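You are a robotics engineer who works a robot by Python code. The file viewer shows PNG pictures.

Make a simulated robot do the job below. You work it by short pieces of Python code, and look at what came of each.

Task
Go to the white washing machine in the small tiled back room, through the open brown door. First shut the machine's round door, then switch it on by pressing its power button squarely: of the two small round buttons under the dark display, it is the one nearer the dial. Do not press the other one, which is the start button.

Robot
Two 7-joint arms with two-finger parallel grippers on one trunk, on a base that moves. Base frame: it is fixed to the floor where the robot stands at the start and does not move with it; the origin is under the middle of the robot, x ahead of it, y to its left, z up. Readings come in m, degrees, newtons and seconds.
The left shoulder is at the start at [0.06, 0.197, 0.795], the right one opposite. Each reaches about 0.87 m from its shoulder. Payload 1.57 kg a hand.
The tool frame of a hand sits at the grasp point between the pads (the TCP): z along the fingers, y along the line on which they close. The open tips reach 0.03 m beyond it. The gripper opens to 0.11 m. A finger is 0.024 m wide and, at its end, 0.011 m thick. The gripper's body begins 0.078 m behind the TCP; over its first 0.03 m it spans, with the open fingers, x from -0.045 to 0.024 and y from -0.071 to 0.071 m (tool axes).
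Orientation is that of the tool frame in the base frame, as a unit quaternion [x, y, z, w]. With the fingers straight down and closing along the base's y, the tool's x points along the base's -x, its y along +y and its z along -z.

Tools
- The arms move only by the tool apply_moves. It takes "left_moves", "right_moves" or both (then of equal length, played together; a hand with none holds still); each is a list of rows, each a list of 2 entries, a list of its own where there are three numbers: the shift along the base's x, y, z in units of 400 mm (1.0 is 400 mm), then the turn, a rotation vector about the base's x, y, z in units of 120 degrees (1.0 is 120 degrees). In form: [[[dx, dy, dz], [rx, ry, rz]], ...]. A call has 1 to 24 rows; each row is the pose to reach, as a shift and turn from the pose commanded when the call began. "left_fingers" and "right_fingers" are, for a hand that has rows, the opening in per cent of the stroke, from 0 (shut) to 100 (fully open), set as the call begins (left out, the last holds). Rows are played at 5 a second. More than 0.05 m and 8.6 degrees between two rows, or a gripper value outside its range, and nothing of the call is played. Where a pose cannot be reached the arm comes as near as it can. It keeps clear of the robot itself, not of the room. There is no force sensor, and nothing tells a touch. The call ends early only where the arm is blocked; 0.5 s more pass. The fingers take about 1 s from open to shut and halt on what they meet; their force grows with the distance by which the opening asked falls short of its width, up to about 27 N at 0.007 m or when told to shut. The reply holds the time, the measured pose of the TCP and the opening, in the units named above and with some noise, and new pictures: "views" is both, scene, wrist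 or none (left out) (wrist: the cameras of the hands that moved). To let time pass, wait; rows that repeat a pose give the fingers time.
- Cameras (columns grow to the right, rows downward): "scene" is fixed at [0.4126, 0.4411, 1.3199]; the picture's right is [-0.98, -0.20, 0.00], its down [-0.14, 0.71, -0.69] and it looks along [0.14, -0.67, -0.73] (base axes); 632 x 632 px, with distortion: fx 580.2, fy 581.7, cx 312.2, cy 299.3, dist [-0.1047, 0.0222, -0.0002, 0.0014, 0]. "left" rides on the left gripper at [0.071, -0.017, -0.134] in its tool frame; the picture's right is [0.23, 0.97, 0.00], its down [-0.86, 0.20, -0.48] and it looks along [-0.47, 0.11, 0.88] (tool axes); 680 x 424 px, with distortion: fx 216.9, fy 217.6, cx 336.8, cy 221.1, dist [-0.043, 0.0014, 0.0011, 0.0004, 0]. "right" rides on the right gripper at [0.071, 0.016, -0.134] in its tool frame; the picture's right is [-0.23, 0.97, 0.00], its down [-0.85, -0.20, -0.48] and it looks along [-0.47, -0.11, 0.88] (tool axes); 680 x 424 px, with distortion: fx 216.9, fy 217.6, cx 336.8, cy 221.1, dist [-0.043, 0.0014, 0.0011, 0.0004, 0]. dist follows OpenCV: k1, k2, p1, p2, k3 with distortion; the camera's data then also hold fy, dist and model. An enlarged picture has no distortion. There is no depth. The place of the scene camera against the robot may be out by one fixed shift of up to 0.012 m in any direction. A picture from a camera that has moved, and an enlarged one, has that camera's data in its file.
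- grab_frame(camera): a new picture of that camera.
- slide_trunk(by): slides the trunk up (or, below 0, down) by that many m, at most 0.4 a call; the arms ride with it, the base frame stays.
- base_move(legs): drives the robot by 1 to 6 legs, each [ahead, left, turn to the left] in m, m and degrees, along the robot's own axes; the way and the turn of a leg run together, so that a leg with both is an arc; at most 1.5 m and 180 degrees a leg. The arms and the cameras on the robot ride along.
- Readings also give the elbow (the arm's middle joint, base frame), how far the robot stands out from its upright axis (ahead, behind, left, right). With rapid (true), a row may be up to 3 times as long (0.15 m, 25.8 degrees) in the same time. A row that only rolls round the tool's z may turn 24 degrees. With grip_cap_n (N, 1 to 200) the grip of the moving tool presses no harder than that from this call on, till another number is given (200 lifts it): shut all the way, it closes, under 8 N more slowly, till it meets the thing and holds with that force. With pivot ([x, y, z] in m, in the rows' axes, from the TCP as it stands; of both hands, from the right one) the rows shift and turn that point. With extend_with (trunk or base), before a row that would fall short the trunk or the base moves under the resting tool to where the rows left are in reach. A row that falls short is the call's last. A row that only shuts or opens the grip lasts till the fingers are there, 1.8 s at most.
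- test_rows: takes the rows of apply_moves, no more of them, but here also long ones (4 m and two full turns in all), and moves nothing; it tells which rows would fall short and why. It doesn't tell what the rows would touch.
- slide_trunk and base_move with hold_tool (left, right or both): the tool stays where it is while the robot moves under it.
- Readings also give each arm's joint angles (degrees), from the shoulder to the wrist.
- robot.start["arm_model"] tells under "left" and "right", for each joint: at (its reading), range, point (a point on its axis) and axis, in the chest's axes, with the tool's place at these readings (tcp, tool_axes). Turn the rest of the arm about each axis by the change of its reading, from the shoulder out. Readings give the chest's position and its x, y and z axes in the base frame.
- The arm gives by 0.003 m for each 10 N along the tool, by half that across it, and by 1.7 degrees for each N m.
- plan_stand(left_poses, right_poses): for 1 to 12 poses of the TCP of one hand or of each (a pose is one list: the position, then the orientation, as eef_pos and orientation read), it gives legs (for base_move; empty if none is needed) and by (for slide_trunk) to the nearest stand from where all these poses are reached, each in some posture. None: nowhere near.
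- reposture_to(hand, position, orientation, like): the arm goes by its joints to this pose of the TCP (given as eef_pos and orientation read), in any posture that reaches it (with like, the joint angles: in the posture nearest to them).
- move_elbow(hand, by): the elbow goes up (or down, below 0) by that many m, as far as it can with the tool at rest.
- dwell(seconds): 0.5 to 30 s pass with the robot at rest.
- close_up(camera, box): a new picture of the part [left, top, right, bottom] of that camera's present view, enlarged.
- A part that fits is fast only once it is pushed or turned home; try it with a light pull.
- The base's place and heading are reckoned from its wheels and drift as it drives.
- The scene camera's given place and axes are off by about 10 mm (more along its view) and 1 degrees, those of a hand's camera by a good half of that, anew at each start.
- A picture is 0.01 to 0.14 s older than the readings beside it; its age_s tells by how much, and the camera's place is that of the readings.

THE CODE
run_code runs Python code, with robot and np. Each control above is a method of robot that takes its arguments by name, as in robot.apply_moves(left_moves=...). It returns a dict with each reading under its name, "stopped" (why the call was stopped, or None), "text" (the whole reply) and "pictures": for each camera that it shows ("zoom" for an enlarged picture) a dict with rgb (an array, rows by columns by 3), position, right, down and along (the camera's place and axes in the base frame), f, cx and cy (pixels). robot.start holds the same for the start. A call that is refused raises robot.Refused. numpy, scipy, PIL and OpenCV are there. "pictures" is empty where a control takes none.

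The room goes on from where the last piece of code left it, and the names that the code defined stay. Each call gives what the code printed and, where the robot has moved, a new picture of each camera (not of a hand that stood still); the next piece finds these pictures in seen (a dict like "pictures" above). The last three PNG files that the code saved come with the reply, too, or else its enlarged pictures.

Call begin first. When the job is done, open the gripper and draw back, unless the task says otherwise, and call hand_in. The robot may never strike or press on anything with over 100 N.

Request:
begin()

```text
The code runs in /workdir/runs/start0.
time: 0.0
left_eef_pos: [0.51, 0.0668, 0.949]
left_orientation: [0.0, 1.0, 0.0, 0.001]
left_width: 0.1099
left_joint angles: [-15.2, 32.3, 2.3, 34.3, -1.3, 113.3, 16.6]
left_elbow: [0.2481, 0.1429, 1.0382]
right_eef_pos: [0.3689, -0.2578, 0.8986]
right_orientation: [0.0, 1.0, -0.001, 0.0]
right_width: 0.11
right_joint angles: [10.6, -5.9, -0.5, 95.8, 0.0, 90.1, -11.1]
right_elbow: [0.0641, -0.1988, 1.1063]
trunk travel left (down, up): [-0.29, 0.7]
robot x, y, heading: [0.0005, 0.0005, -0.0]
stands out: [0.556, 0.316, 0.306, 0.329]
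chest position: [0.0015, -0.0013, 0.7941]
chest axes: [[1.0, 0.0, -0.0018], [0.0, 1.0, 0.0006], [0.0018, -0.0006, 1.0]]
at 0 s; pictures: scene, right, left
```

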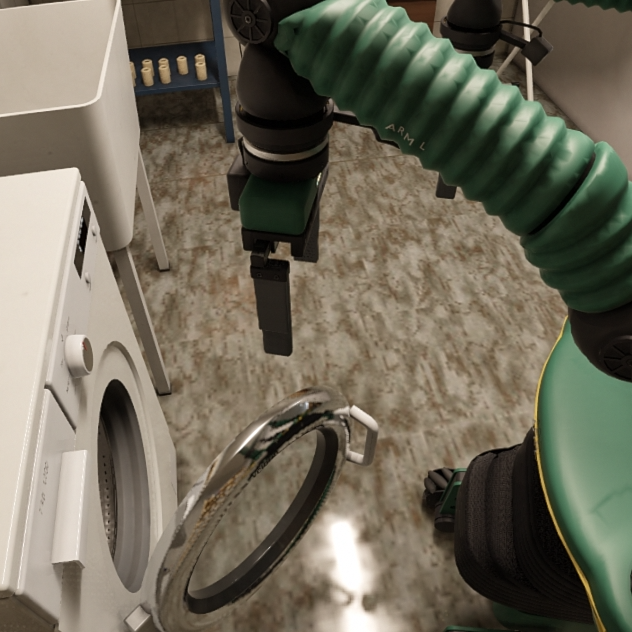

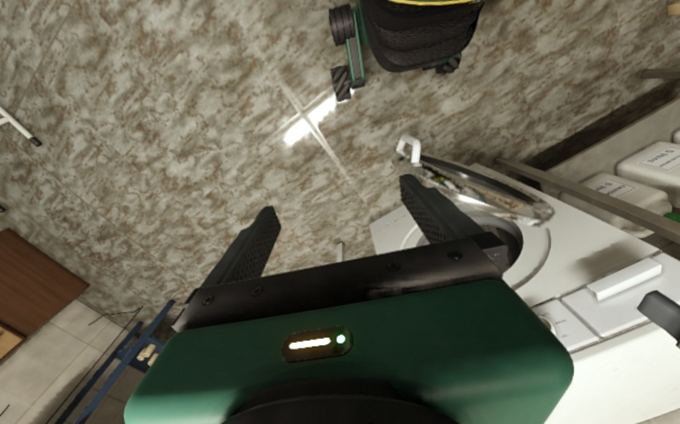

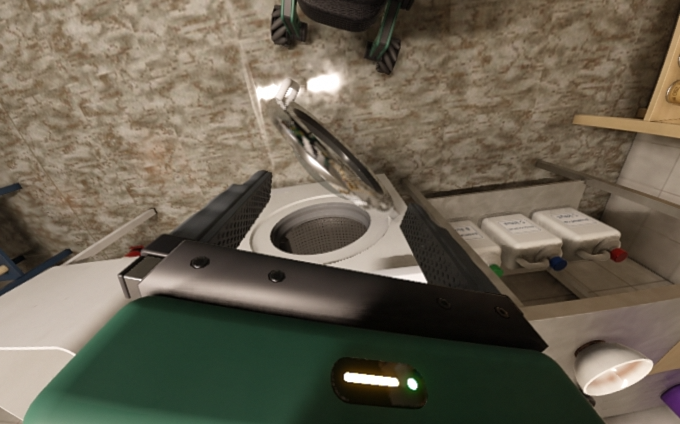

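```python
import json
s=robot.start
print(s.keys())
print(s['arm_model'])
for k,v in s['pictures'].items():
    print(k,{a:b for a,b in v.items() if a!='rgb'})
r=robot.close_up(camera='scene',box=[0,150,200,450])
print(r['text'])
print({a:b for a,b in r['pictures']['zoom'].items() if a!='rgb'})
r=robot.close_up(camera='scene',box=[100,350,400,632])
```

```text
dict_keys(['stopped', 'text', 'time', 'left_eef_pos', 'left_orientation', 'left_width', 'left_joint angles', 'left_elbow', 'right_eef_pos', 'right_orientation', 'right_width', 'right_joint angles', 'right_elbow', 'trunk travel left (down, up)', 'robot x, y, heading', 'stands out', 'chest position', 'chest axes', 'pictures', 'arm_model'])
{'left': {'at': [-15.24, 32.35, 2.25, 34.27, -1.33, 113.32, 16.62], 'range': [[-129.0, 129.0], [-18.0, 155.0], [-147.0, 147.0], [2.0, 147.0], [-164.0, 164.0], [-115.0, 115.0], [-172.0, 172.0]], 'point': [[0.0587, 0.1976, -0.099], [0.0585, 0.1977, 0.001], [0.1065, 0.1846, 0.0798], [0.247, 0.1449, 0.2448], [0.3207, 0.1238, 0.3168], [0.5055, 0.0686, 0.4007], [0.5057, 0.0685, 0.3307]], 'axis': [[-0.0018, 0.0006, 1.0], [0.2628, 0.9648, -0.0001], [-0.5147, 0.1401, -0.8458], [0.2947, 0.9554, -0.021], [-0.8787, 0.2623, -0.3988], [0.2859, 0.9583, 0.0002], [-0.0031, 0.0007, 1.0]], 'slides': [False, False, False, False, False, False, False], 'tcp': [0.5063, 0.0684, 0.1577], 'tool_axes': [[-1.0, -0.0001, -0.0031], [-0.0001, 1.0, -0.0007], [0.0031, -0.0007, -1.0]]}, 'right': {'at': [10.57, -5.86, -0.5, 95.76, -0.03, 90.06, -11.08], 'range': [[-129.0, 129.0], [-18.0, 155.0], [-147.0, 147.0], [2.0, 147.0], [-164.0, 164.0], [-115.0, 115.0], [-172.0, 172.0]], 'point': [[0.0587, -0.1968, -0.0988], [0.0585, -0.1967, 0.0012], [0.049, -0.1949, 0.0939], [0.0614, -0.1975, 0.3138], [0.1584, -0.2165, 0.3497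], [0.3649, -0.2569, 0.3505], [0.3651, -0.2569, 0.2805]], 'axis': [[0.0018, -0.0006, -1.0], [0.1835, 0.983, -0.0002], [-0.1023, 0.0193, 0.9946], [0.192, 0.9814, 0.0007], [0.9814, -0.192, 0.0038], [0.192, 0.9814, 0.0002], [0.0027, -0.0003, -1.0]], 'slides': [False, False, False, False, False, False, False], 'tcp': [0.3656, -0.257, 0.1075], 'tool_axes': [[-1.0, -0.0001, -0.0027], [-0.0001, 1.0, -0.0003], [0.0027, -0.0003, -1.0]]}}
scene {'position': array([0.4126, 0.4411, 1.3199]), 'right': array([-0.9802, -0.1983,  0.    ]), 'down': array([-0.1439,  0.7117, -0.6876]), 'along': array([ 0.1363, -0.6739, -0.7261]), 'f': 580.2, 'cx': 312.2, 'cy': 299.3, 'fy': 581.7, 'dist': array([-0.1047,  0.0222, -0.0002,  0.0014,  0.    ]), 'model': 'radial', 'age_s': 0.052}
right {'position': array([ 0.2965, -0.2423,  1.0331]), 'right': array([ 2.267e-01,  9.740e-01, -9.000e-04]), 'down': array([ 0.8567, -0.1989,  0.476 ]), 'along': array([ 0.4634, -0.1087, -0.8794]), 'f': 216.9, 'cx': 336.8, 'cy': 221.1, 'fy': 217.6, 'dist': array([-0.043 ,  0.0014,  0.0011,  0.0004,  0.    ]), 'model': 'radial', 'age_s': 0.035}
left {'position': array([0.44  , 0.0515, 1.0834]), 'right': array([-2.284e-01,  9.735e-01,  3.000e-04]), 'down': array([0.8557, 0.2006, 0.4771]), 'along': array([ 0.4645,  0.1093, -0.8788]), 'f': 216.9, 'cx': 336.8, 'cy': 221.1, 'fy': 217.6, 'dist': array([-0.043 ,  0.0014,  0.0011,  0.0004,  0.    ]), 'model': 'radial', 'age_s': 0.048}
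2.03 times; it has an f, cx and cy of its own
{'position': array([0.4126, 0.4411, 1.3199]), 'right': array([-0.9802, -0.1983,  0.    ]), 'down': array([-0.1439,  0.7117, -0.6876]), 'along': array([ 0.1363, -0.6739, -0.7261]), 'f': 1178.2, 'cx': 724.1, 'cy': 314.2, 'age_s': 0.052}
at 0 s; pictures: 002_zoom.png, 003_zoom.png
```

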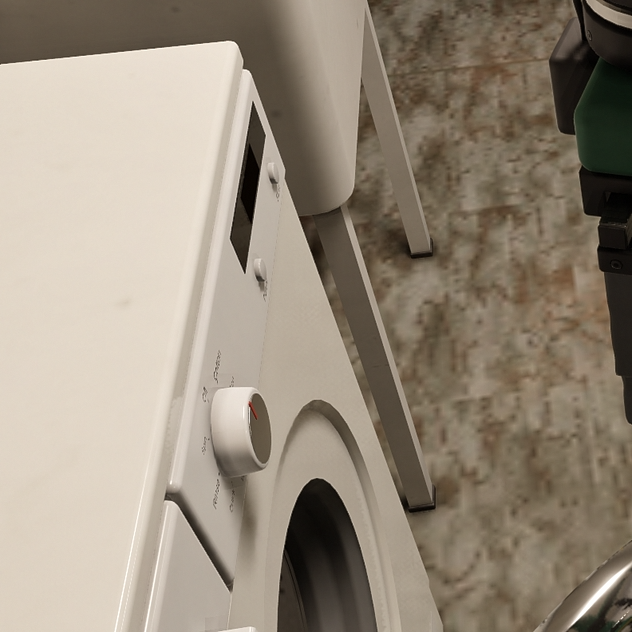

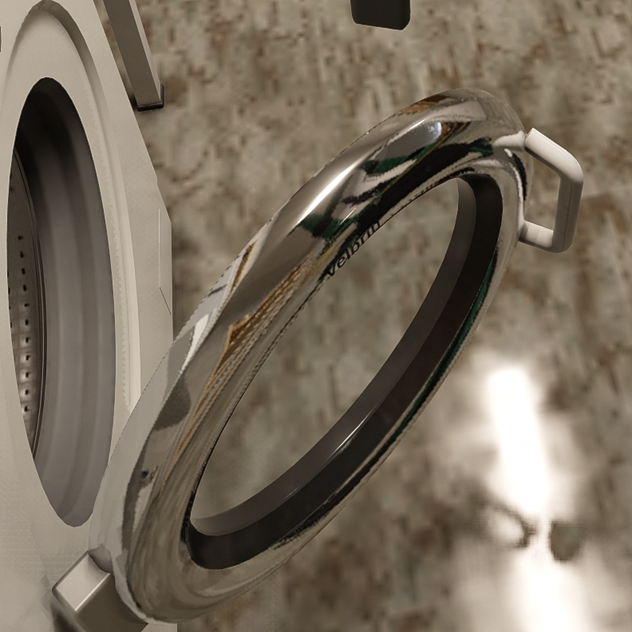

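```python
import cv2, numpy as np
from scipy.spatial.transform import Rotation as R
from PIL import Image
np.set_printoptions(precision=4,suppress=True)
def Kd(p):
    fy=p.get('fy',p['f']); K=np.array([[p['f'],0,p['cx']],[0,fy,p['cy']],[0,0,1.]])
    return K,np.array(p.get('dist',np.zeros(5)),float)
def ray(p,uv):
    K,d=Kd(p)
    n=cv2.undistortPointsIter(np.array([[uv]],float),K,d,None,None,(3,100,1e-9))[0,0]
    v=n[0]*np.array(p['right'])+n[1]*np.array(p['down'])+np.array(p['along'])
    return np.array(p['position'],float),v/np.linalg.norm(v)
def tri(*obs):
    A=np.zeros((3,3));b=np.zeros(3);rs=[]
    for p,uv in obs:
        o,v=ray(p,uv);M=np.eye(3)-np.outer(v,v);A+=M;b+=M@o;rs.append((o,M))
    X=np.linalg.solve(A,b)
    return X,[round(float(np.linalg.norm(M@(X-o))),4) for o,M in rs]
def proj(p,X):
    K,d=Kd(p);X=np.atleast_2d(X).astype(float)
    Rm=np.array([p['right'],p['down'],p['along']])
    c=(X-p['position'])@Rm.T
    return cv2.projectPoints(c,np.zeros(3),np.zeros(3),K,d)[0][:,0]
def plane(p,uv,n,d):
    o,v=ray(p,uv);n=np.array(n,float);return o+v*(d-o@n)/(v@n)
def info(r):
    print({k:v for k,v in r.items() if k not in('pictures','text','arm_model')})
P0=robot.start['pictures']
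Z={}
Z['l1']=robot.close_up(camera='left',box=[240,60,440,280])['pictures']['zoom']
Z['r1']=robot.close_up(camera='right',box=[370,110,680,380])['pictures']['zoom']
print(tri((P0['scene'],(372,422)),(P0['left'],(294,81)),(P0['right'],(402,138))))
```

```text
(array([ 0.4121, -0.0867,  0.4482]), [0.014, 0.0211, 0.011])
at 0 s; pictures: 004_zoom.png, 005_zoom.png
```

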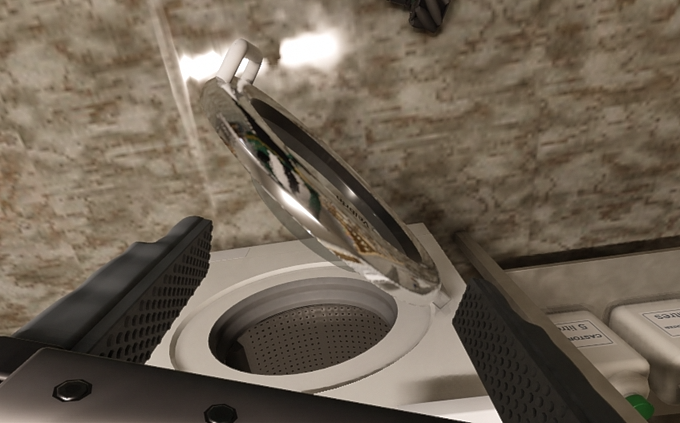

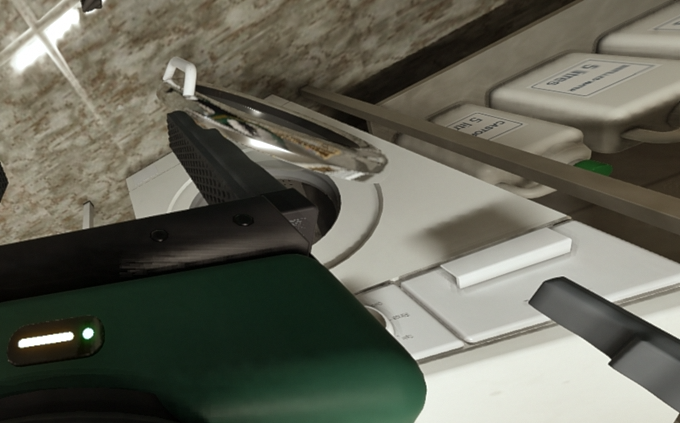

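```python
sc=P0['scene']
for uv in [(78,169),(45,385),(17,592)]:
    print(uv,plane(sc,uv,[0,0,1],0.85))
print('floor corners right cam',plane(Z['r1'],(128,179),[0,0,1],0.0),plane(Z['r1'],(273,95),[0,0,1],0.0))
print('floor left cam',plane(Z['l1'],(423,224),[0,0,1],0.0),plane(Z['l1'],(212,254),[0,0,1],0.0))
print('hinge',tri((sc,(137,617)),(Z['l1'],(441,298))))
print('drawer handle', tri((sc,(63,452)),(Z['r1'],(460,287))),tri((sc,(53,560)),(Z['r1'],(571,254))))
print('drawer corner',tri((sc,(48,389)),(Z['r1'],(469,342))))
for uv in [(425,488),(445,530)]: print(plane(sc,uv,[0,0,1],0.05))
```

```text
(78, 169) [ 0.8877 -0.1831  0.85  ]
(45, 385) [0.7399 0.1737 0.85  ]
(17, 592) [0.6656 0.3601 0.85  ]
floor corners right cam [ 0.9045 -0.1944  0.    ] [0.6839 0.3548 0.    ]
floor left cam [0.692  0.3598 0.    ] [ 0.9093 -0.1903  0.    ]
hinge (array([0.6842, 0.2884, 0.4929]), [0.0025, 0.0025])
drawer handle (array([0.7419, 0.1963, 0.7507]), [0.0019, 0.0019]) (array([0.6983, 0.3068, 0.7532]), [0.0006, 0.0006])
drawer corner (array([0.7627, 0.1543, 0.8087]), [0.0, 0.0])
[ 0.2736 -0.1971  0.05  ]
[ 0.2218 -0.1046  0.05  ]
at 0 s; pictures: none, as the robot has not moved
```

```python
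LAST={'r':robot.start}
def pose(h):
    r=LAST['r'];return np.array(r[h+'_eef_pos'],float),R.from_quat(r[h+'_orientation'])
def ori(head,pitch,roll=0):
    # pitch: degrees below the horizontal; roll 0: camera underneath
    return R.from_euler('z',head,degrees=True)*R.from_euler('y',90+pitch,degrees=True)*R.from_euler('z',roll,degrees=True)
def mkrows(h,wps,step=0.03,ang=6,start=None):
    p0,R0=start or pose(h);rows=[];pa,Ra=p0,R0
    for pb,Rb in wps:
        pb=np.array(pb,float);Rb=Ra if Rb is None else Rb
        dv=(Rb*Ra.inv()).as_rotvec()
        n=max(1,int(np.ceil(max(np.linalg.norm(pb-pa)/step,np.degrees(np.linalg.norm(dv))/ang)-1e-6)))
        for i in range(1,n+1):
            p=pa+(pb-pa)*i/n;Rr=R.from_rotvec(dv*i/n)*Ra
            rows.append([((p-p0)/0.4).tolist(),(np.degrees((Rr*R0.inv()).as_rotvec())/120).tolist()])
        pa,Ra=pb,Rb
    return rows
def brief(r,h):
    print('t',r['time'],'stopped',r['stopped'],h,r[h+'_eef_pos'],r[h+'_orientation'],'w',r[h+'_width'],'q',r[h+'_joint angles'],'elb',r[h+'_elbow'],'chest',r['chest position'])
def go(h,wps,step=0.03,ang=6,fingers=None,**kw):
    rows=mkrows(h,wps,step,ang)
    assert len(rows)<=24,len(rows)
    a={h+'_moves':rows}
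    if fingers is not None:a[h+'_fingers']=fingers
    r=robot.apply_moves(**a,**kw);LAST['r']=r;brief(r,h);return r
def test(h,wps,step=0.04,ang=8):
    r=robot.test_rows(**{h+'_moves':mkrows(h,wps,step,ang)});print(r['text']);return r
print(ori(0,90).as_quat())
test('right',[([0.48,-0.22,0.85],ori(20,40))])
```

```text
[0. 1. 0. 0.]
every row is in reach
at 0 s; pictures: scene
```

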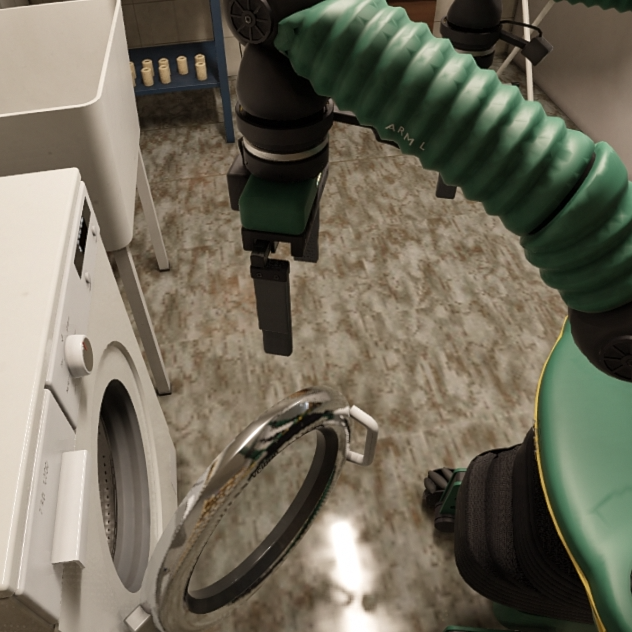

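```python
r=go('right',[([0.52,-0.22,0.85],ori(20,45))],fingers=0)
```

```text
t 3.0 stopped None right [0.5194, -0.2216, 0.851] [-0.162, 0.91, 0.07, 0.375] w 0.0 q [4.6, -5.3, -10.4, 117.0, 41.5, 36.9, -62.3] elb [0.0639, -0.2025, 1.1088] chest [0.0015, -0.0013, 0.7941]
at 3 s; pictures: scene, right
```

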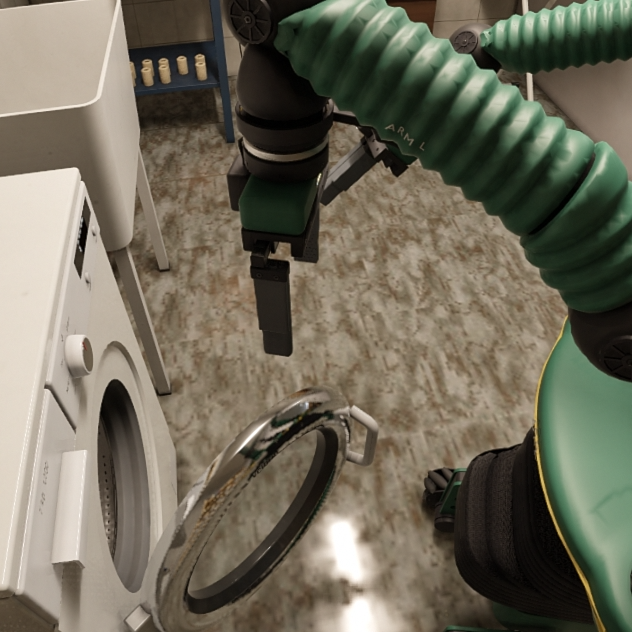

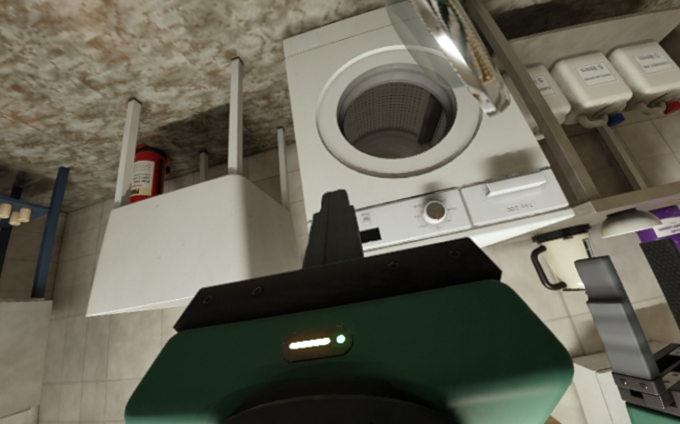

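```python
A=dict(seen)
Z['a1']=robot.close_up(camera='right',box=[270,0,590,250])['pictures']['zoom']
r=go('right',[([0.64,-0.17,0.86],ori(20,30))])
Z['b1']=robot.close_up(camera='right',box=[300,60,560,240])['pictures']['zoom']
```

```text
t 4.4 stopped None right [0.6375, -0.1699, 0.8605] [-0.147, 0.854, 0.084, 0.492] w 0.0 q [1.8, 9.9, -5.1, 107.4, 77.8, 23.5, -90.0] elb [0.1495, -0.2046, 1.0943] chest [0.0018, -0.0012, 0.7941]
at 4 s; pictures: scene, right, 010_zoom.png, 012_zoom.png
```

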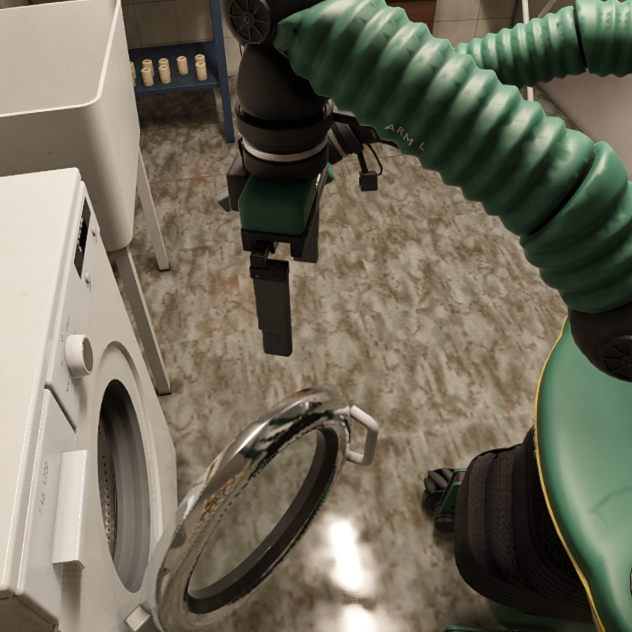

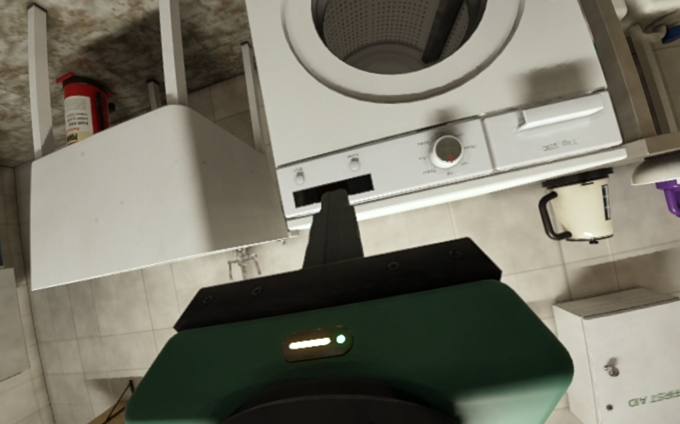

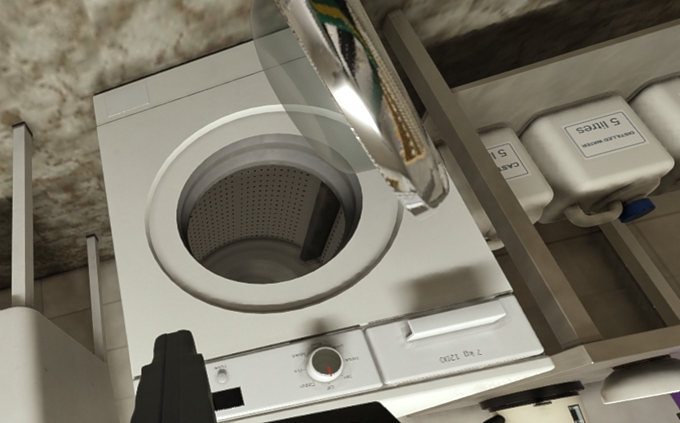

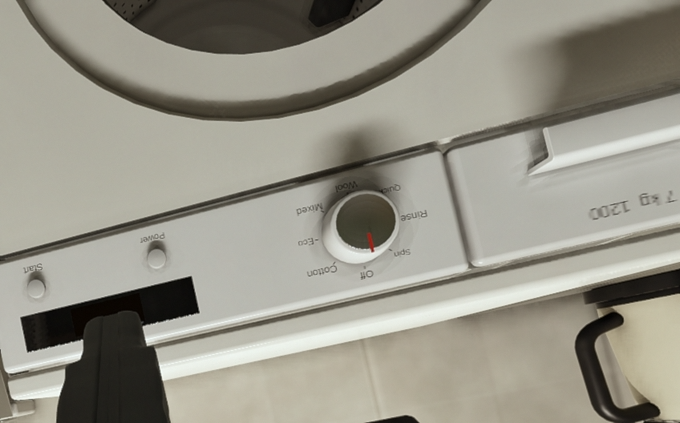

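```python
B=dict(seen)
print('power',tri((Z['a1'],(222.5,378)),(Z['b1'],(157,258))), tri((Z['a1'],(222.5,378)),(Z['b1'],(157,258)),(sc,(89.5,279))))
print('dial',tri((Z['a1'],(325,361)),(Z['b1'],(367,221))),tri((Z['a1'],(325,361)),(Z['b1'],(367,221)),(sc,(86,354))))
print('start',tri((Z['b1'],(36,289)),(sc,(97,231))))
print('drawer corner',tri((Z['a1'],(384,386)),(Z['b1'],(471,267)),(sc,(48,389))))
print('handle r',tri((Z['a1'],(412,336)),(Z['b1'],(552,166)),(sc,(63,452))))
Z['s2']=robot.close_up(camera='scene',box=[40,170,140,290])['pictures']['zoom']
Z['s3']=robot.close_up(camera='scene',box=[290,370,400,480])['pictures']['zoom']
Z['s4']=robot.close_up(camera='scene',box=[70,520,200,632])['pictures']['zoom']
```

```text
power (array([ 0.8062, -0.0843,  0.7702]), [0.0015, 0.0015]) (array([ 0.8417, -0.0678,  0.7561]), [0.0027, 0.0054, 0.008])
dial (array([0.7512, 0.0467, 0.779 ]), [0.0025, 0.0025]) (array([0.7742, 0.0697, 0.7692]), [0.0029, 0.0048, 0.0056])
start (array([ 0.8744, -0.1635,  0.7587]), [0.0061, 0.0061])
drawer corner (array([0.7685, 0.1502, 0.8157]), [0.0043, 0.0057, 0.0099])
handle r (array([0.7397, 0.198 , 0.7586]), [0.0042, 0.0042, 0.0005])
at 4 s; pictures: 014_zoom.png, 015_zoom.png, 016_zoom.png
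```

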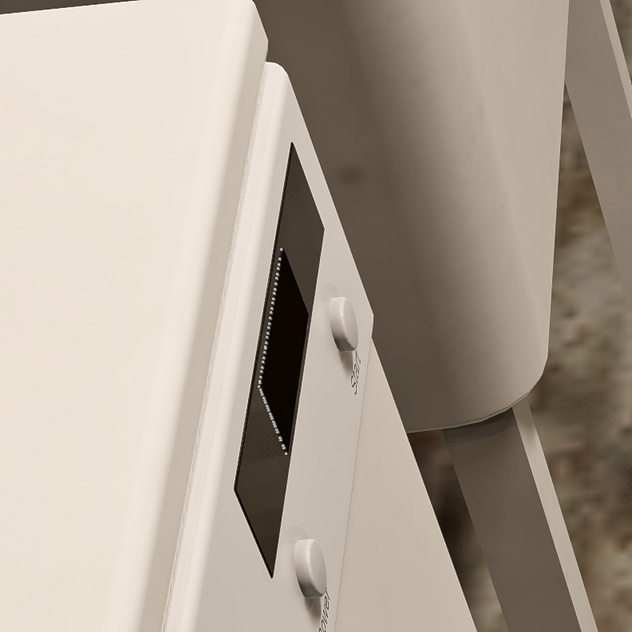

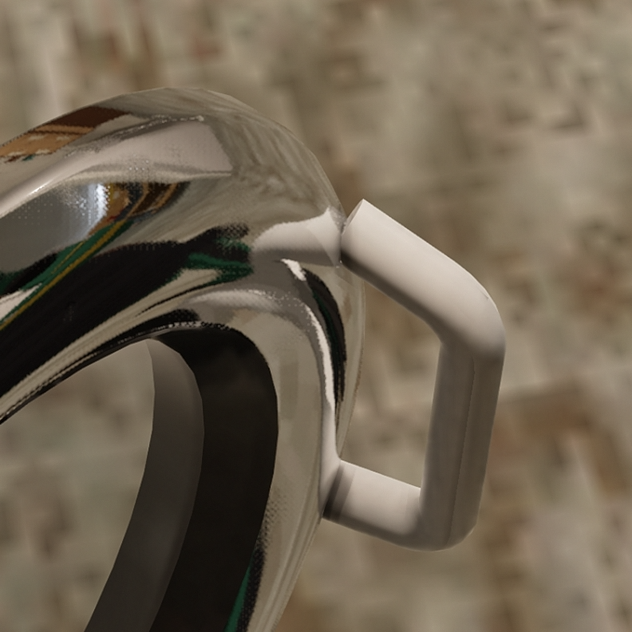

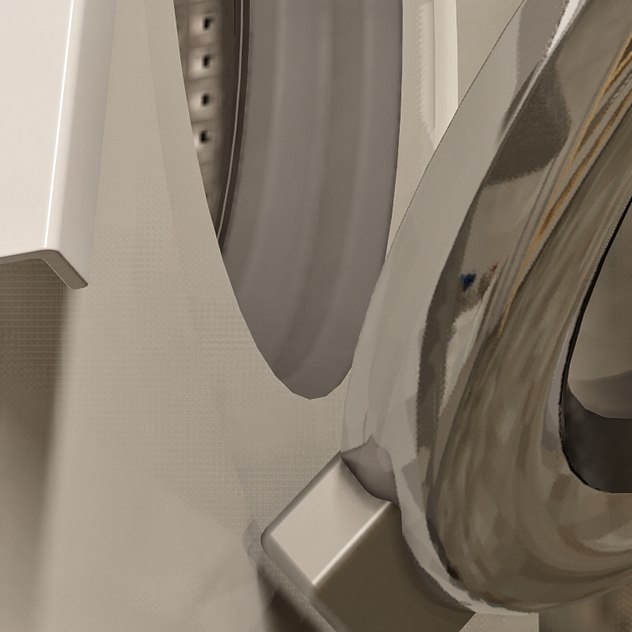

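```python
print('top bend',tri((Z['s3'],(470,318)),(Z['l1'],(241,46)),(Z['r1'],(190,68))))
print('bot bend',tri((Z['s3'],(447,520)),(Z['l1'],(257,55)),(Z['r1'],(174,62))))
print('top root',tri((Z['s3'],(352,230)),(Z['l1'],(224,79)),(Z['r1'],(189,93))))
print('bot root',tri((Z['s3'],(335,490)),(Z['l1'],(246,82)),(Z['r1'],(167,81))))
print('hinge',tri((Z['s4'],(300,530)),(Z['l1'],(441,298)),(Z['a1'],(418,207))))
# opening of the drum on the front plane
a=np.radians(21.5);n=np.array([np.cos(a),np.sin(a),0]);u=np.array([-np.sin(a),np.cos(a),0])
for nm,X in dict(fl=[0.905,-0.192,0],fr=[0.688,0.357,0],dc=[0.7685,0.1502,0.8157],pw=[0.8417,-0.0678,0.756],hg=[0.6842,0.2884,0.4929]).items(): print(nm,np.dot(X,n),np.dot(X,u))
for uv in [(147,215),(402,215),(275,105),(270,312),(177,215),(361,195),(265,134),(265,284)]:
    X=plane(Z['a1'],uv,n,0.765);print(uv,X,X@u)
```

```text
top bend (array([ 0.4172, -0.0726,  0.4838]), [0.002, 0.0012, 0.0016])
bot bend (array([ 0.4188, -0.0703,  0.3707]), [0.0055, 0.0006, 0.005])
top root (array([ 0.4557, -0.0835,  0.5039]), [0.0032, 0.0019, 0.0014])
bot root (array([ 0.4575, -0.0844,  0.3532]), [0.0076, 0.001, 0.0067])
hinge (array([0.6895, 0.286 , 0.5249]), [0.0174, 0.0166, 0.0277])
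fl 0.7716596634926672 -0.5103237832380378
fr 0.770968224712207 0.08000622778326621
dc 0.7700743852481753 -0.14190747402672235
pw 0.7582836837985628 -0.3715663936430223
hg 0.7422906538005886 0.017572287281251653
(147, 215) [ 0.8762 -0.137   0.4008] -0.448558919559814
(402, 215) [0.7222 0.2539 0.5467] -0.02843191141463869
(275, 105) [0.769  0.1351 0.226 ] -0.15613590523828488
(270, 312) [0.8124 0.0249 0.6626] -0.27463033492470323
(177, 215) [ 0.8552 -0.0838  0.4206] -0.39144377521238755
(361, 195) [0.7391 0.2109 0.4872] -0.07462745542038571
(265, 134) [0.7821 0.1018 0.291 ] -0.19191658461702005
(265, 284) [0.8107 0.0292 0.61  ] -0.2699862950043092
at 4 s; pictures: none, as the robot has not moved
```

```python
test('left',[([0.40,0.24,0.90],ori(20,90)),([0.24,0.36,0.82],ori(45,90))])
r=go('left',[([0.40,0.24,0.90],ori(20,90)),([0.24,0.36,0.82],ori(45,90))])
r=go('right',[([0.46,-0.08,0.80],ori(5,65))])
```

```text
left hand would fall short: row 12 (row 12: the arm would meet the robot's body; short by 0.034 m and 4.0 degrees; another posture of the arm reaches the last pose; with extend_with the robot looks for a place from which the rows are in reach)
t 7.8 stopped None left [0.2638, 0.3437, 0.8331] [-0.351, 0.937, 0.0, 0.002] w 0.1099 q [25.1, -18.1, -8.4, 118.8, -2.5, 78.9, 8.4] elb [0.0018, 0.1733, 1.1019] chest [0.001, -0.0008, 0.794]
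t 10.3 stopped None right [0.4635, -0.0775, 0.7983] [-0.045, 0.975, 0.009, 0.217] w 0.0 q [-20.4, -2.6, -0.4, 115.5, -9.3, 43.0, 20.3] elb [0.0804, -0.1892, 1.1054] chest [0.0004, 0.0005, 0.7933]
at 10 s; pictures: scene, right, left
```

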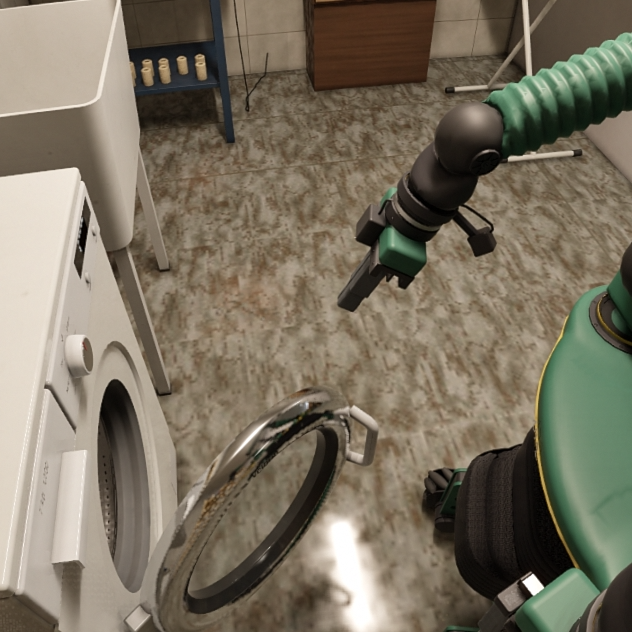

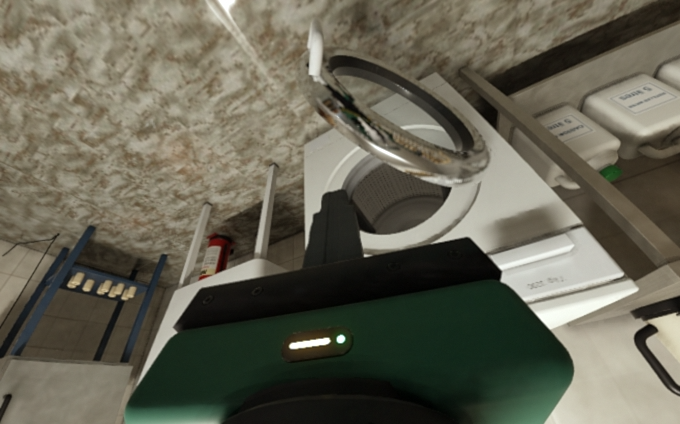

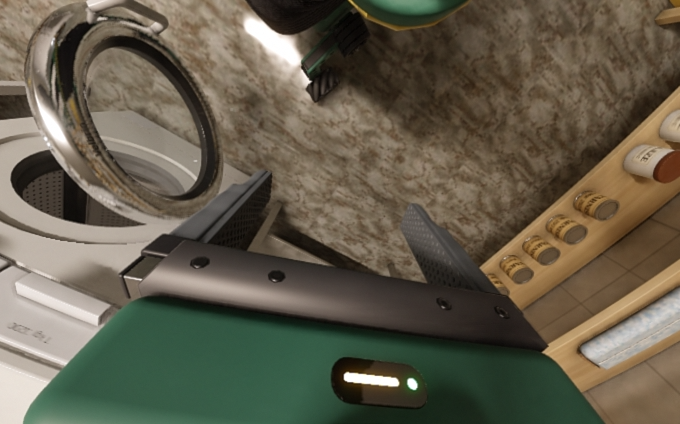

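```python
C=dict(seen)
from scipy.optimize import least_squares
# inner edge of the chrome ring (where the black gasket starts), picked in two views
Z['lc']=robot.close_up(camera='left',box=[0,0,340,240])['pictures']['zoom']
Z['rc']=robot.close_up(camera='right',box=[270,0,530,200])['pictures']['zoom']
```

```text
at 10 s; pictures: 021_zoom.png, 022_zoom.png
```

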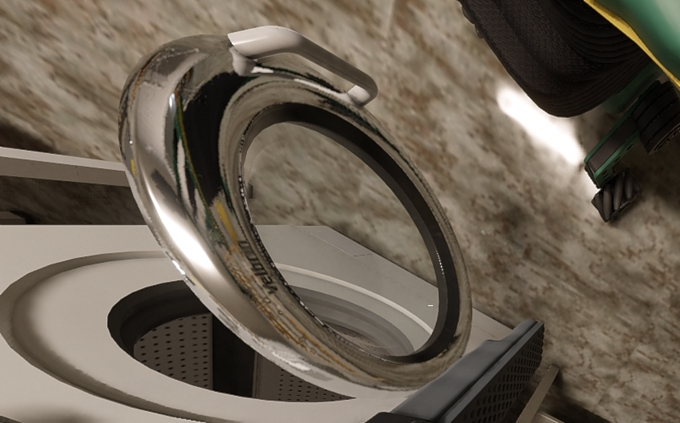

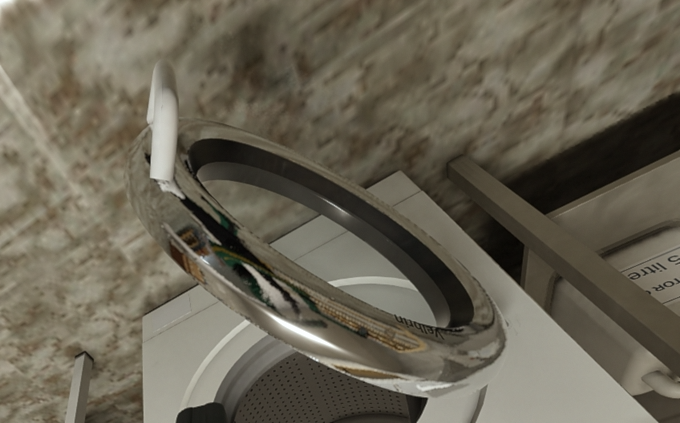

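```python
obs=[(Z['lc'],uv) for uv in [(200,35),(150,55),(120,110),(127,170),(160,245),(215,315),(290,372),(380,392),(440,375),(471,310),(458,240),(420,170)]]
obs+=[(Z['rc'],uv) for uv in [(128,165),(140,220),(200,285),(280,341),(360,380),(430,396),(490,375),(504,325),(460,250),(380,192),(280,142),(200,118)]]
obs+=[(sc,uv) for uv in [(320,387),(285,398),(240,431),(200,481),(170,533),(153,583),(322,506),(290,552),(250,595),(345,460)]]
th=np.linspace(0,2*np.pi,720)
def circ(c,a,Rr):
    d=np.array([np.cos(a),np.sin(a),0]);return c+Rr*(np.outer(np.cos(th),d)+np.outer(np.sin(th),[0,0,1]))
rays=[ray(p,uv) for p,uv in obs]
def res(x):
    P=circ(x[:3],x[3],x[4]);o_=[]
    for o,v in rays:
        o_.append(np.linalg.norm(np.cross(P-o,v),axis=1).min()-x[5])
    return np.array(o_)
f=least_squares(res,[0.57,0.08,0.44,np.radians(-118),0.19,0.03],diff_step=1e-3,loss='soft_l1',f_scale=0.004)
print(f.x,np.degrees(f.x[3]),res(f.x))
print('top bend',tri((Z['s3'],(470,318)),(Z['lc'],(283,37)),(Z['rc'],(166,108))))
print('top root',tri((Z['s3'],(352,230)),(Z['lc'],(233,46)),(Z['rc'],(162,179))))
print('bot bend',tri((Z['s3'],(447,520)),(Z['lc'],(369,85)),(Z['rc'],(163,68))))
```

```text
[ 0.564   0.0761  0.4531 -2.0605  0.1891  0.0267] -118.05779373955279 [-0.0035 -0.0025  0.0009  0.0022  0.0046  0.0077  0.011   0.0024 -0.0012
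  0.0013  0.0025  0.0001 -0.0015  0.0044  0.0031  0.0028  0.0039  0.0039
 -0.0049 -0.0113 -0.0018 -0.0035 -0.0074 -0.0085 -0.011  -0.0088 -0.0052
 -0.0074 -0.0079 -0.0026  0.0064  0.0083  0.0097  0.0041]
top bend (array([ 0.4222, -0.0716,  0.5002]), [0.0102, 0.0039, 0.0071])
top root (array([ 0.459 , -0.0814,  0.5221]), [0.0113, 0.0043, 0.0073])
bot bend (array([ 0.4215, -0.0691,  0.3845]), [0.0105, 0.0045, 0.0063])
at 10 s; pictures: none, as the robot has not moved
```

```python
H=np.array([0.678,0.288,0.0])
def doorpt(theta,off,s=0.39,z=0.57):
    t=np.radians(theta);d=np.array([np.cos(t),np.sin(t),0]);m=np.array([np.sin(t),-np.cos(t),0])
    return H+s*d+off*m+[0,0,z]
def tipw(tip,Rm): return (np.array(tip)-0.03*Rm.apply([0,0,1]),Rm)
def arcpose(theta,off=0.03):
    k=(theta+118)/49.5
    return tipw(doorpt(theta,off),ori(-8+k*29.5,55-k*30))
pre=tipw(doorpt(-118,0.075),ori(-8,55))
up=(pre[0]+[-0.01,0,0.15],pre[1])
print(pre[0],[arcpose(t)[0] for t in(-118,-100,-80,-68.5)])
test('right',[up,pre]+[arcpose(t) for t in(-118,-110,-100,-90,-80,-68.5)],step=0.05,ang=8.5)
```

```text
[ 0.4116 -0.0187  0.5946] [array([ 0.4514, -0.0399,  0.5946]), array([ 0.5592, -0.0919,  0.5909]), array([ 0.6916, -0.1077,  0.5859]), array([ 0.7677, -0.0958,  0.5827])]
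right hand would fall short: row 3, 4, 5, 6, 7, 8, 9, 10, 11, 12, 13, 14, 15, 16, 17, 18 (row 3: the arm would meet the robot's body; short by 0.012 m and 2.0 degrees; another posture of the arm reaches the last pose; with extend_with the robot looks for a place from which the rows are in reach)
at 10 s; pictures: scene
```

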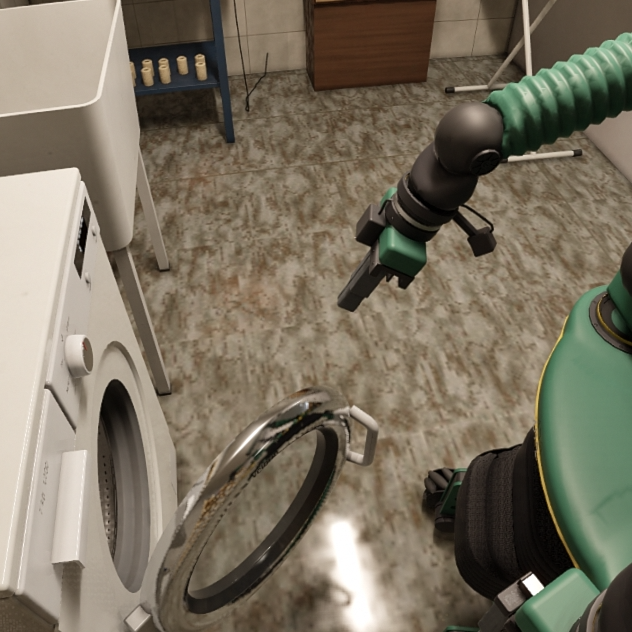

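```python
def mk(h0,p0):
    def arcpose(theta,off=0.03):
        k=(theta+118)/49.5
        return tipw(doorpt(theta,off),ori(h0+k*(21.5-h0),p0-k*(p0-25)))
    return arcpose
for h0,p0 in [(10,65),(10,72),(20,70),(0,75)]:
    ap=mk(h0,p0);pre=ap(-118,0.07);up=(pre[0]+[-0.0,0,0.15],pre[1])
    print(h0,p0,end=' ');test('right',[up,pre]+[ap(t) for t in(-118,-110,-100,-90,-80,-68.5)],step=0.05,ang=8.5)
```

```text
10 65 right hand would fall short: row 4 (row 4: the arm would meet the robot's body; short by 0.045 m and 0.0 degrees; another posture of the arm reaches the last pose; with extend_with the robot looks for a place from which the rows are in reach)
10 72 every row is in reach
20 70 every row is in reach
0 75 every row is in reach
at 10 s; pictures: scene
```

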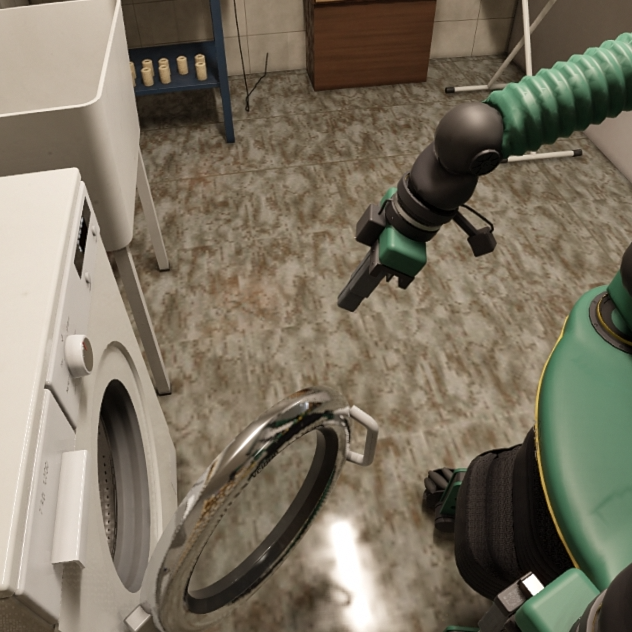

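```python
ap=mk(10,72);pre=ap(-118,0.07);up=(pre[0]+[0,0,0.15],pre[1])
r=go('right',[up,pre],step=0.02)
Z['t']=robot.close_up(camera='scene',box=[230,300,450,520])['pictures']['zoom']
```

```text
t 13.5 stopped None right [0.4246, -0.0254, 0.5998] [-0.085, 0.984, 0.012, 0.157] w 0.0 q [-29.8, 19.4, -1.1, 128.8, -21.2, 15.6, 38.6] elb [0.1775, -0.1321, 1.0772] chest [0.0006, 0.0008, 0.7933]
at 13 s; pictures: scene, right, 031_zoom.png
```

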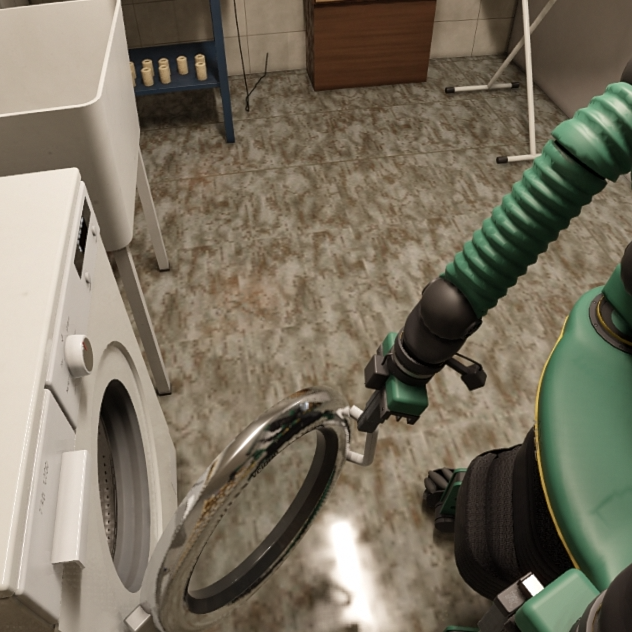

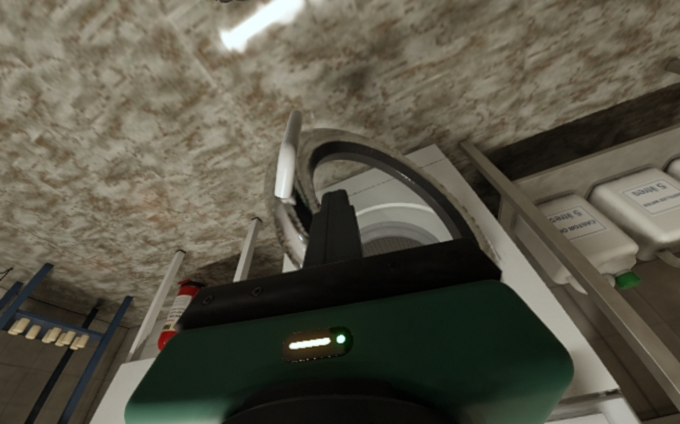

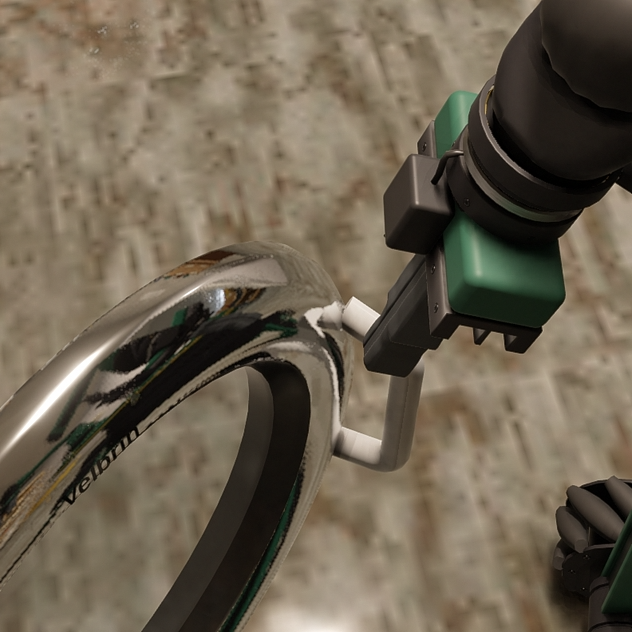

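```python
r=go('right',[ap(-118),ap(-114),ap(-110),ap(-106)],step=0.007,ang=3)
print(ap(-106)[0])
Z['t']=robot.close_up(camera='scene',box=[150,270,430,550])['pictures']['zoom']
robot.close_up(camera='left',box=[0,0,340,240]);
```

```text
t 17.6 stopped None right [0.5271, -0.0822, 0.5957] [-0.11, 0.962, 0.03, 0.25] w 0.0 q [-13.2, 26.8, 1.0, 122.3, -22.5, 1.8, 23.3] elb [0.2278, -0.1582, 1.0543] chest [0.0008, 0.0006, 0.7933]
[ 0.5273 -0.0819  0.5961]
at 18 s; pictures: scene, right, 034_zoom.png, 035_zoom.png
```

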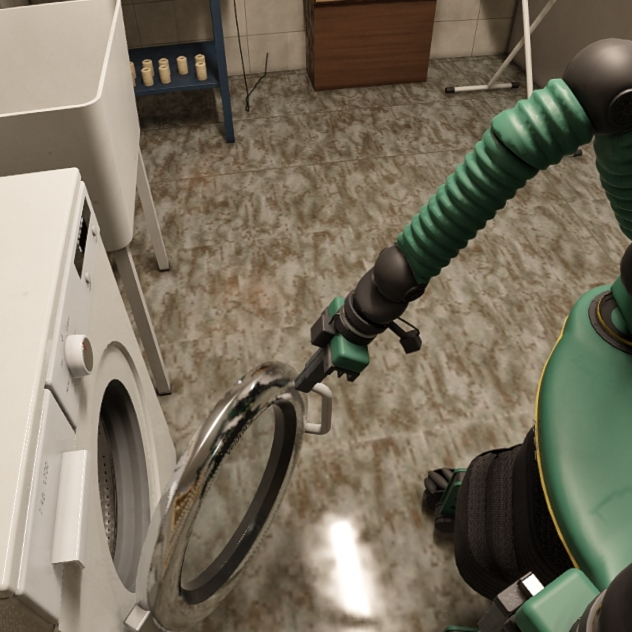

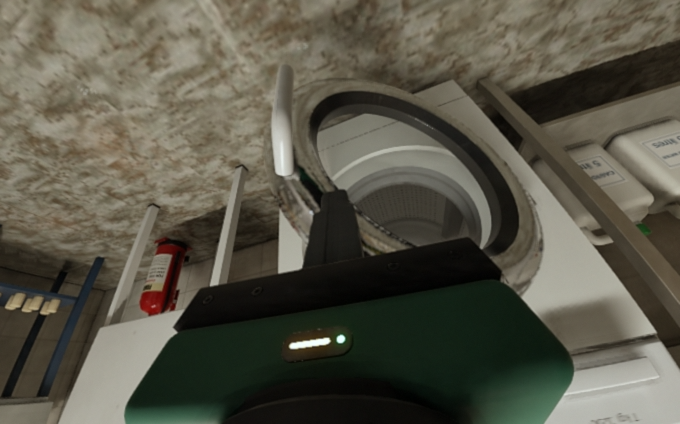

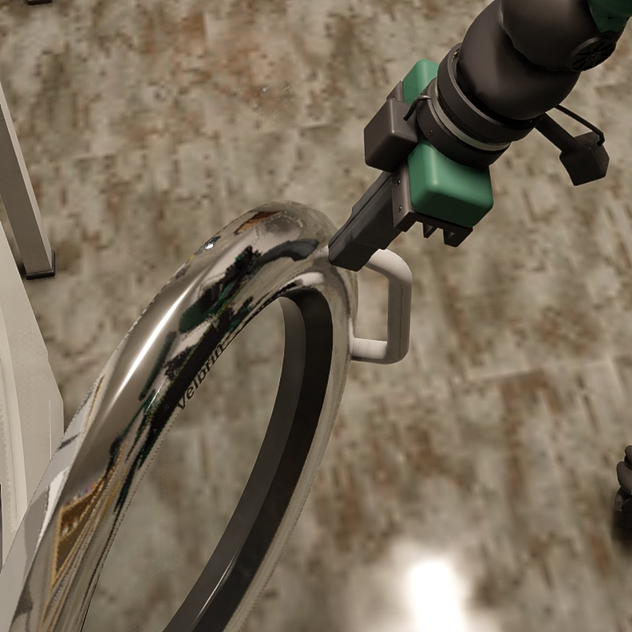

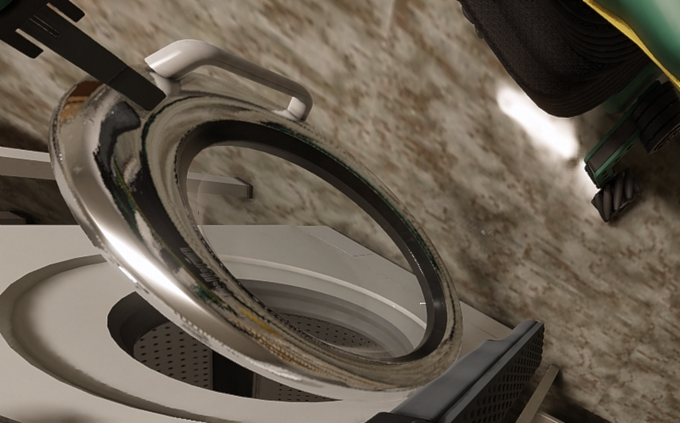

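```python
r=go('right',[ap(t) for t in (-101,-96,-91,-86,-81)],step=0.009,ang=3)
print(ap(-81)[0])
Z['t']=robot.close_up(camera='scene',box=[60,270,400,632])['pictures']['zoom']
robot.close_up(camera='left',box=[0,0,340,240]);
```

```text
t 22.0 stopped None right [0.6861, -0.11, 0.5891] [-0.142, 0.883, 0.073, 0.442] w 0.0 q [-4.3, 46.6, -1.5, 102.1, -32.3, -24.7, 21.6] elb [0.3094, -0.1794, 0.9824] chest [0.0011, 0.0001, 0.7942]
[ 0.6866 -0.1095  0.588 ]
at 22 s; pictures: scene, right, 038_zoom.png, 039_zoom.png
```

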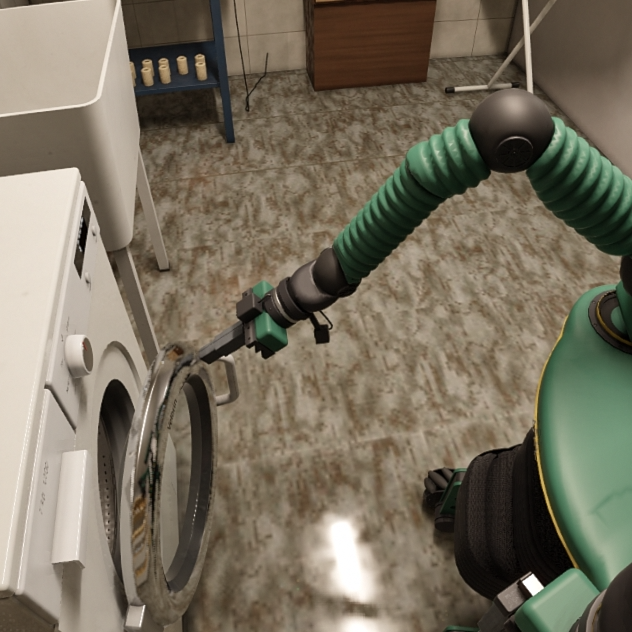

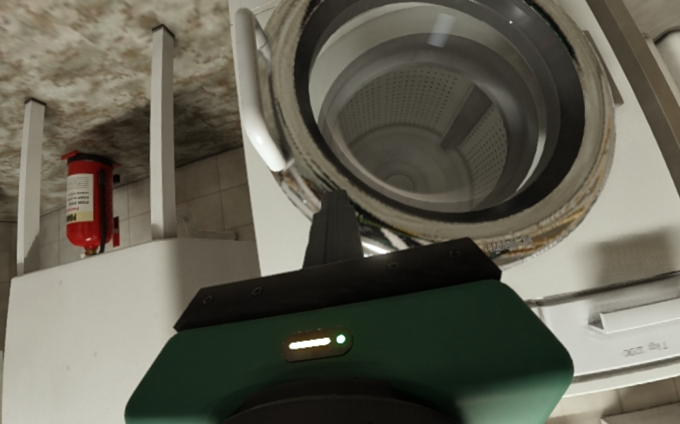

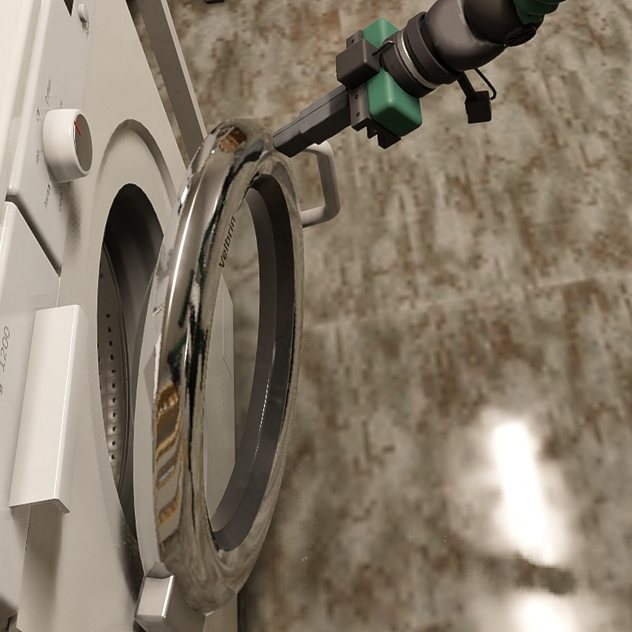

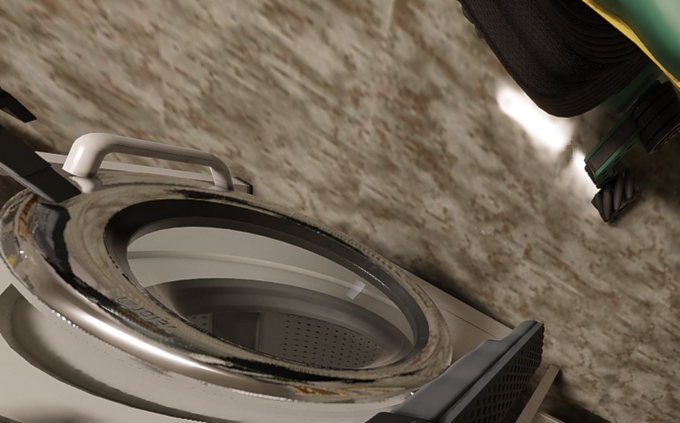

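```python
r=go('right',[ap(t) for t in (-78,-75,-73)],step=0.006,ang=2)
print(ap(-73)[0])
def creep(h,d,stepm,N,lim,sub=2):
    d=np.array(d,float);d/=np.linalg.norm(d);p0,R0=pose(h);cum=0
    for i in range(N):
        rows=[[(d*stepm*(j+1)/sub/0.4).tolist(),[0,0,0]] for j in range(sub)]
        r=robot.apply_moves(**{h+'_moves':rows});LAST['r']=r;cum+=stepm
        p,Rr=pose(h);adv=(p-p0)@d
        print(i,'cmd %.4f adv %.4f lag %.4f'%(cum,adv,cum-adv),'side',(p-p0)-adv*d,'rot',np.degrees((Rr*R0.inv()).as_rotvec()).round(2),'chest',r['chest position'],r['stopped'])
        if cum-adv>lim or r['stopped']:break
    return cum
Z['t']=robot.close_up(camera='scene',box=[60,290,300,632])['pictures']['zoom']
```

```text
t 24.8 stopped None right [0.741, -0.1028, 0.5845] [-0.154, 0.849, 0.091, 0.498] w 0.0 q [-2.5, 55.8, -0.3, 89.9, -33.8, -29.8, 21.3] elb [0.3361, -0.184, 0.943] chest [0.001, -0.0, 0.7942]
[ 0.7388 -0.1029  0.5847]
at 25 s; pictures: scene, right, 042_zoom.png
```

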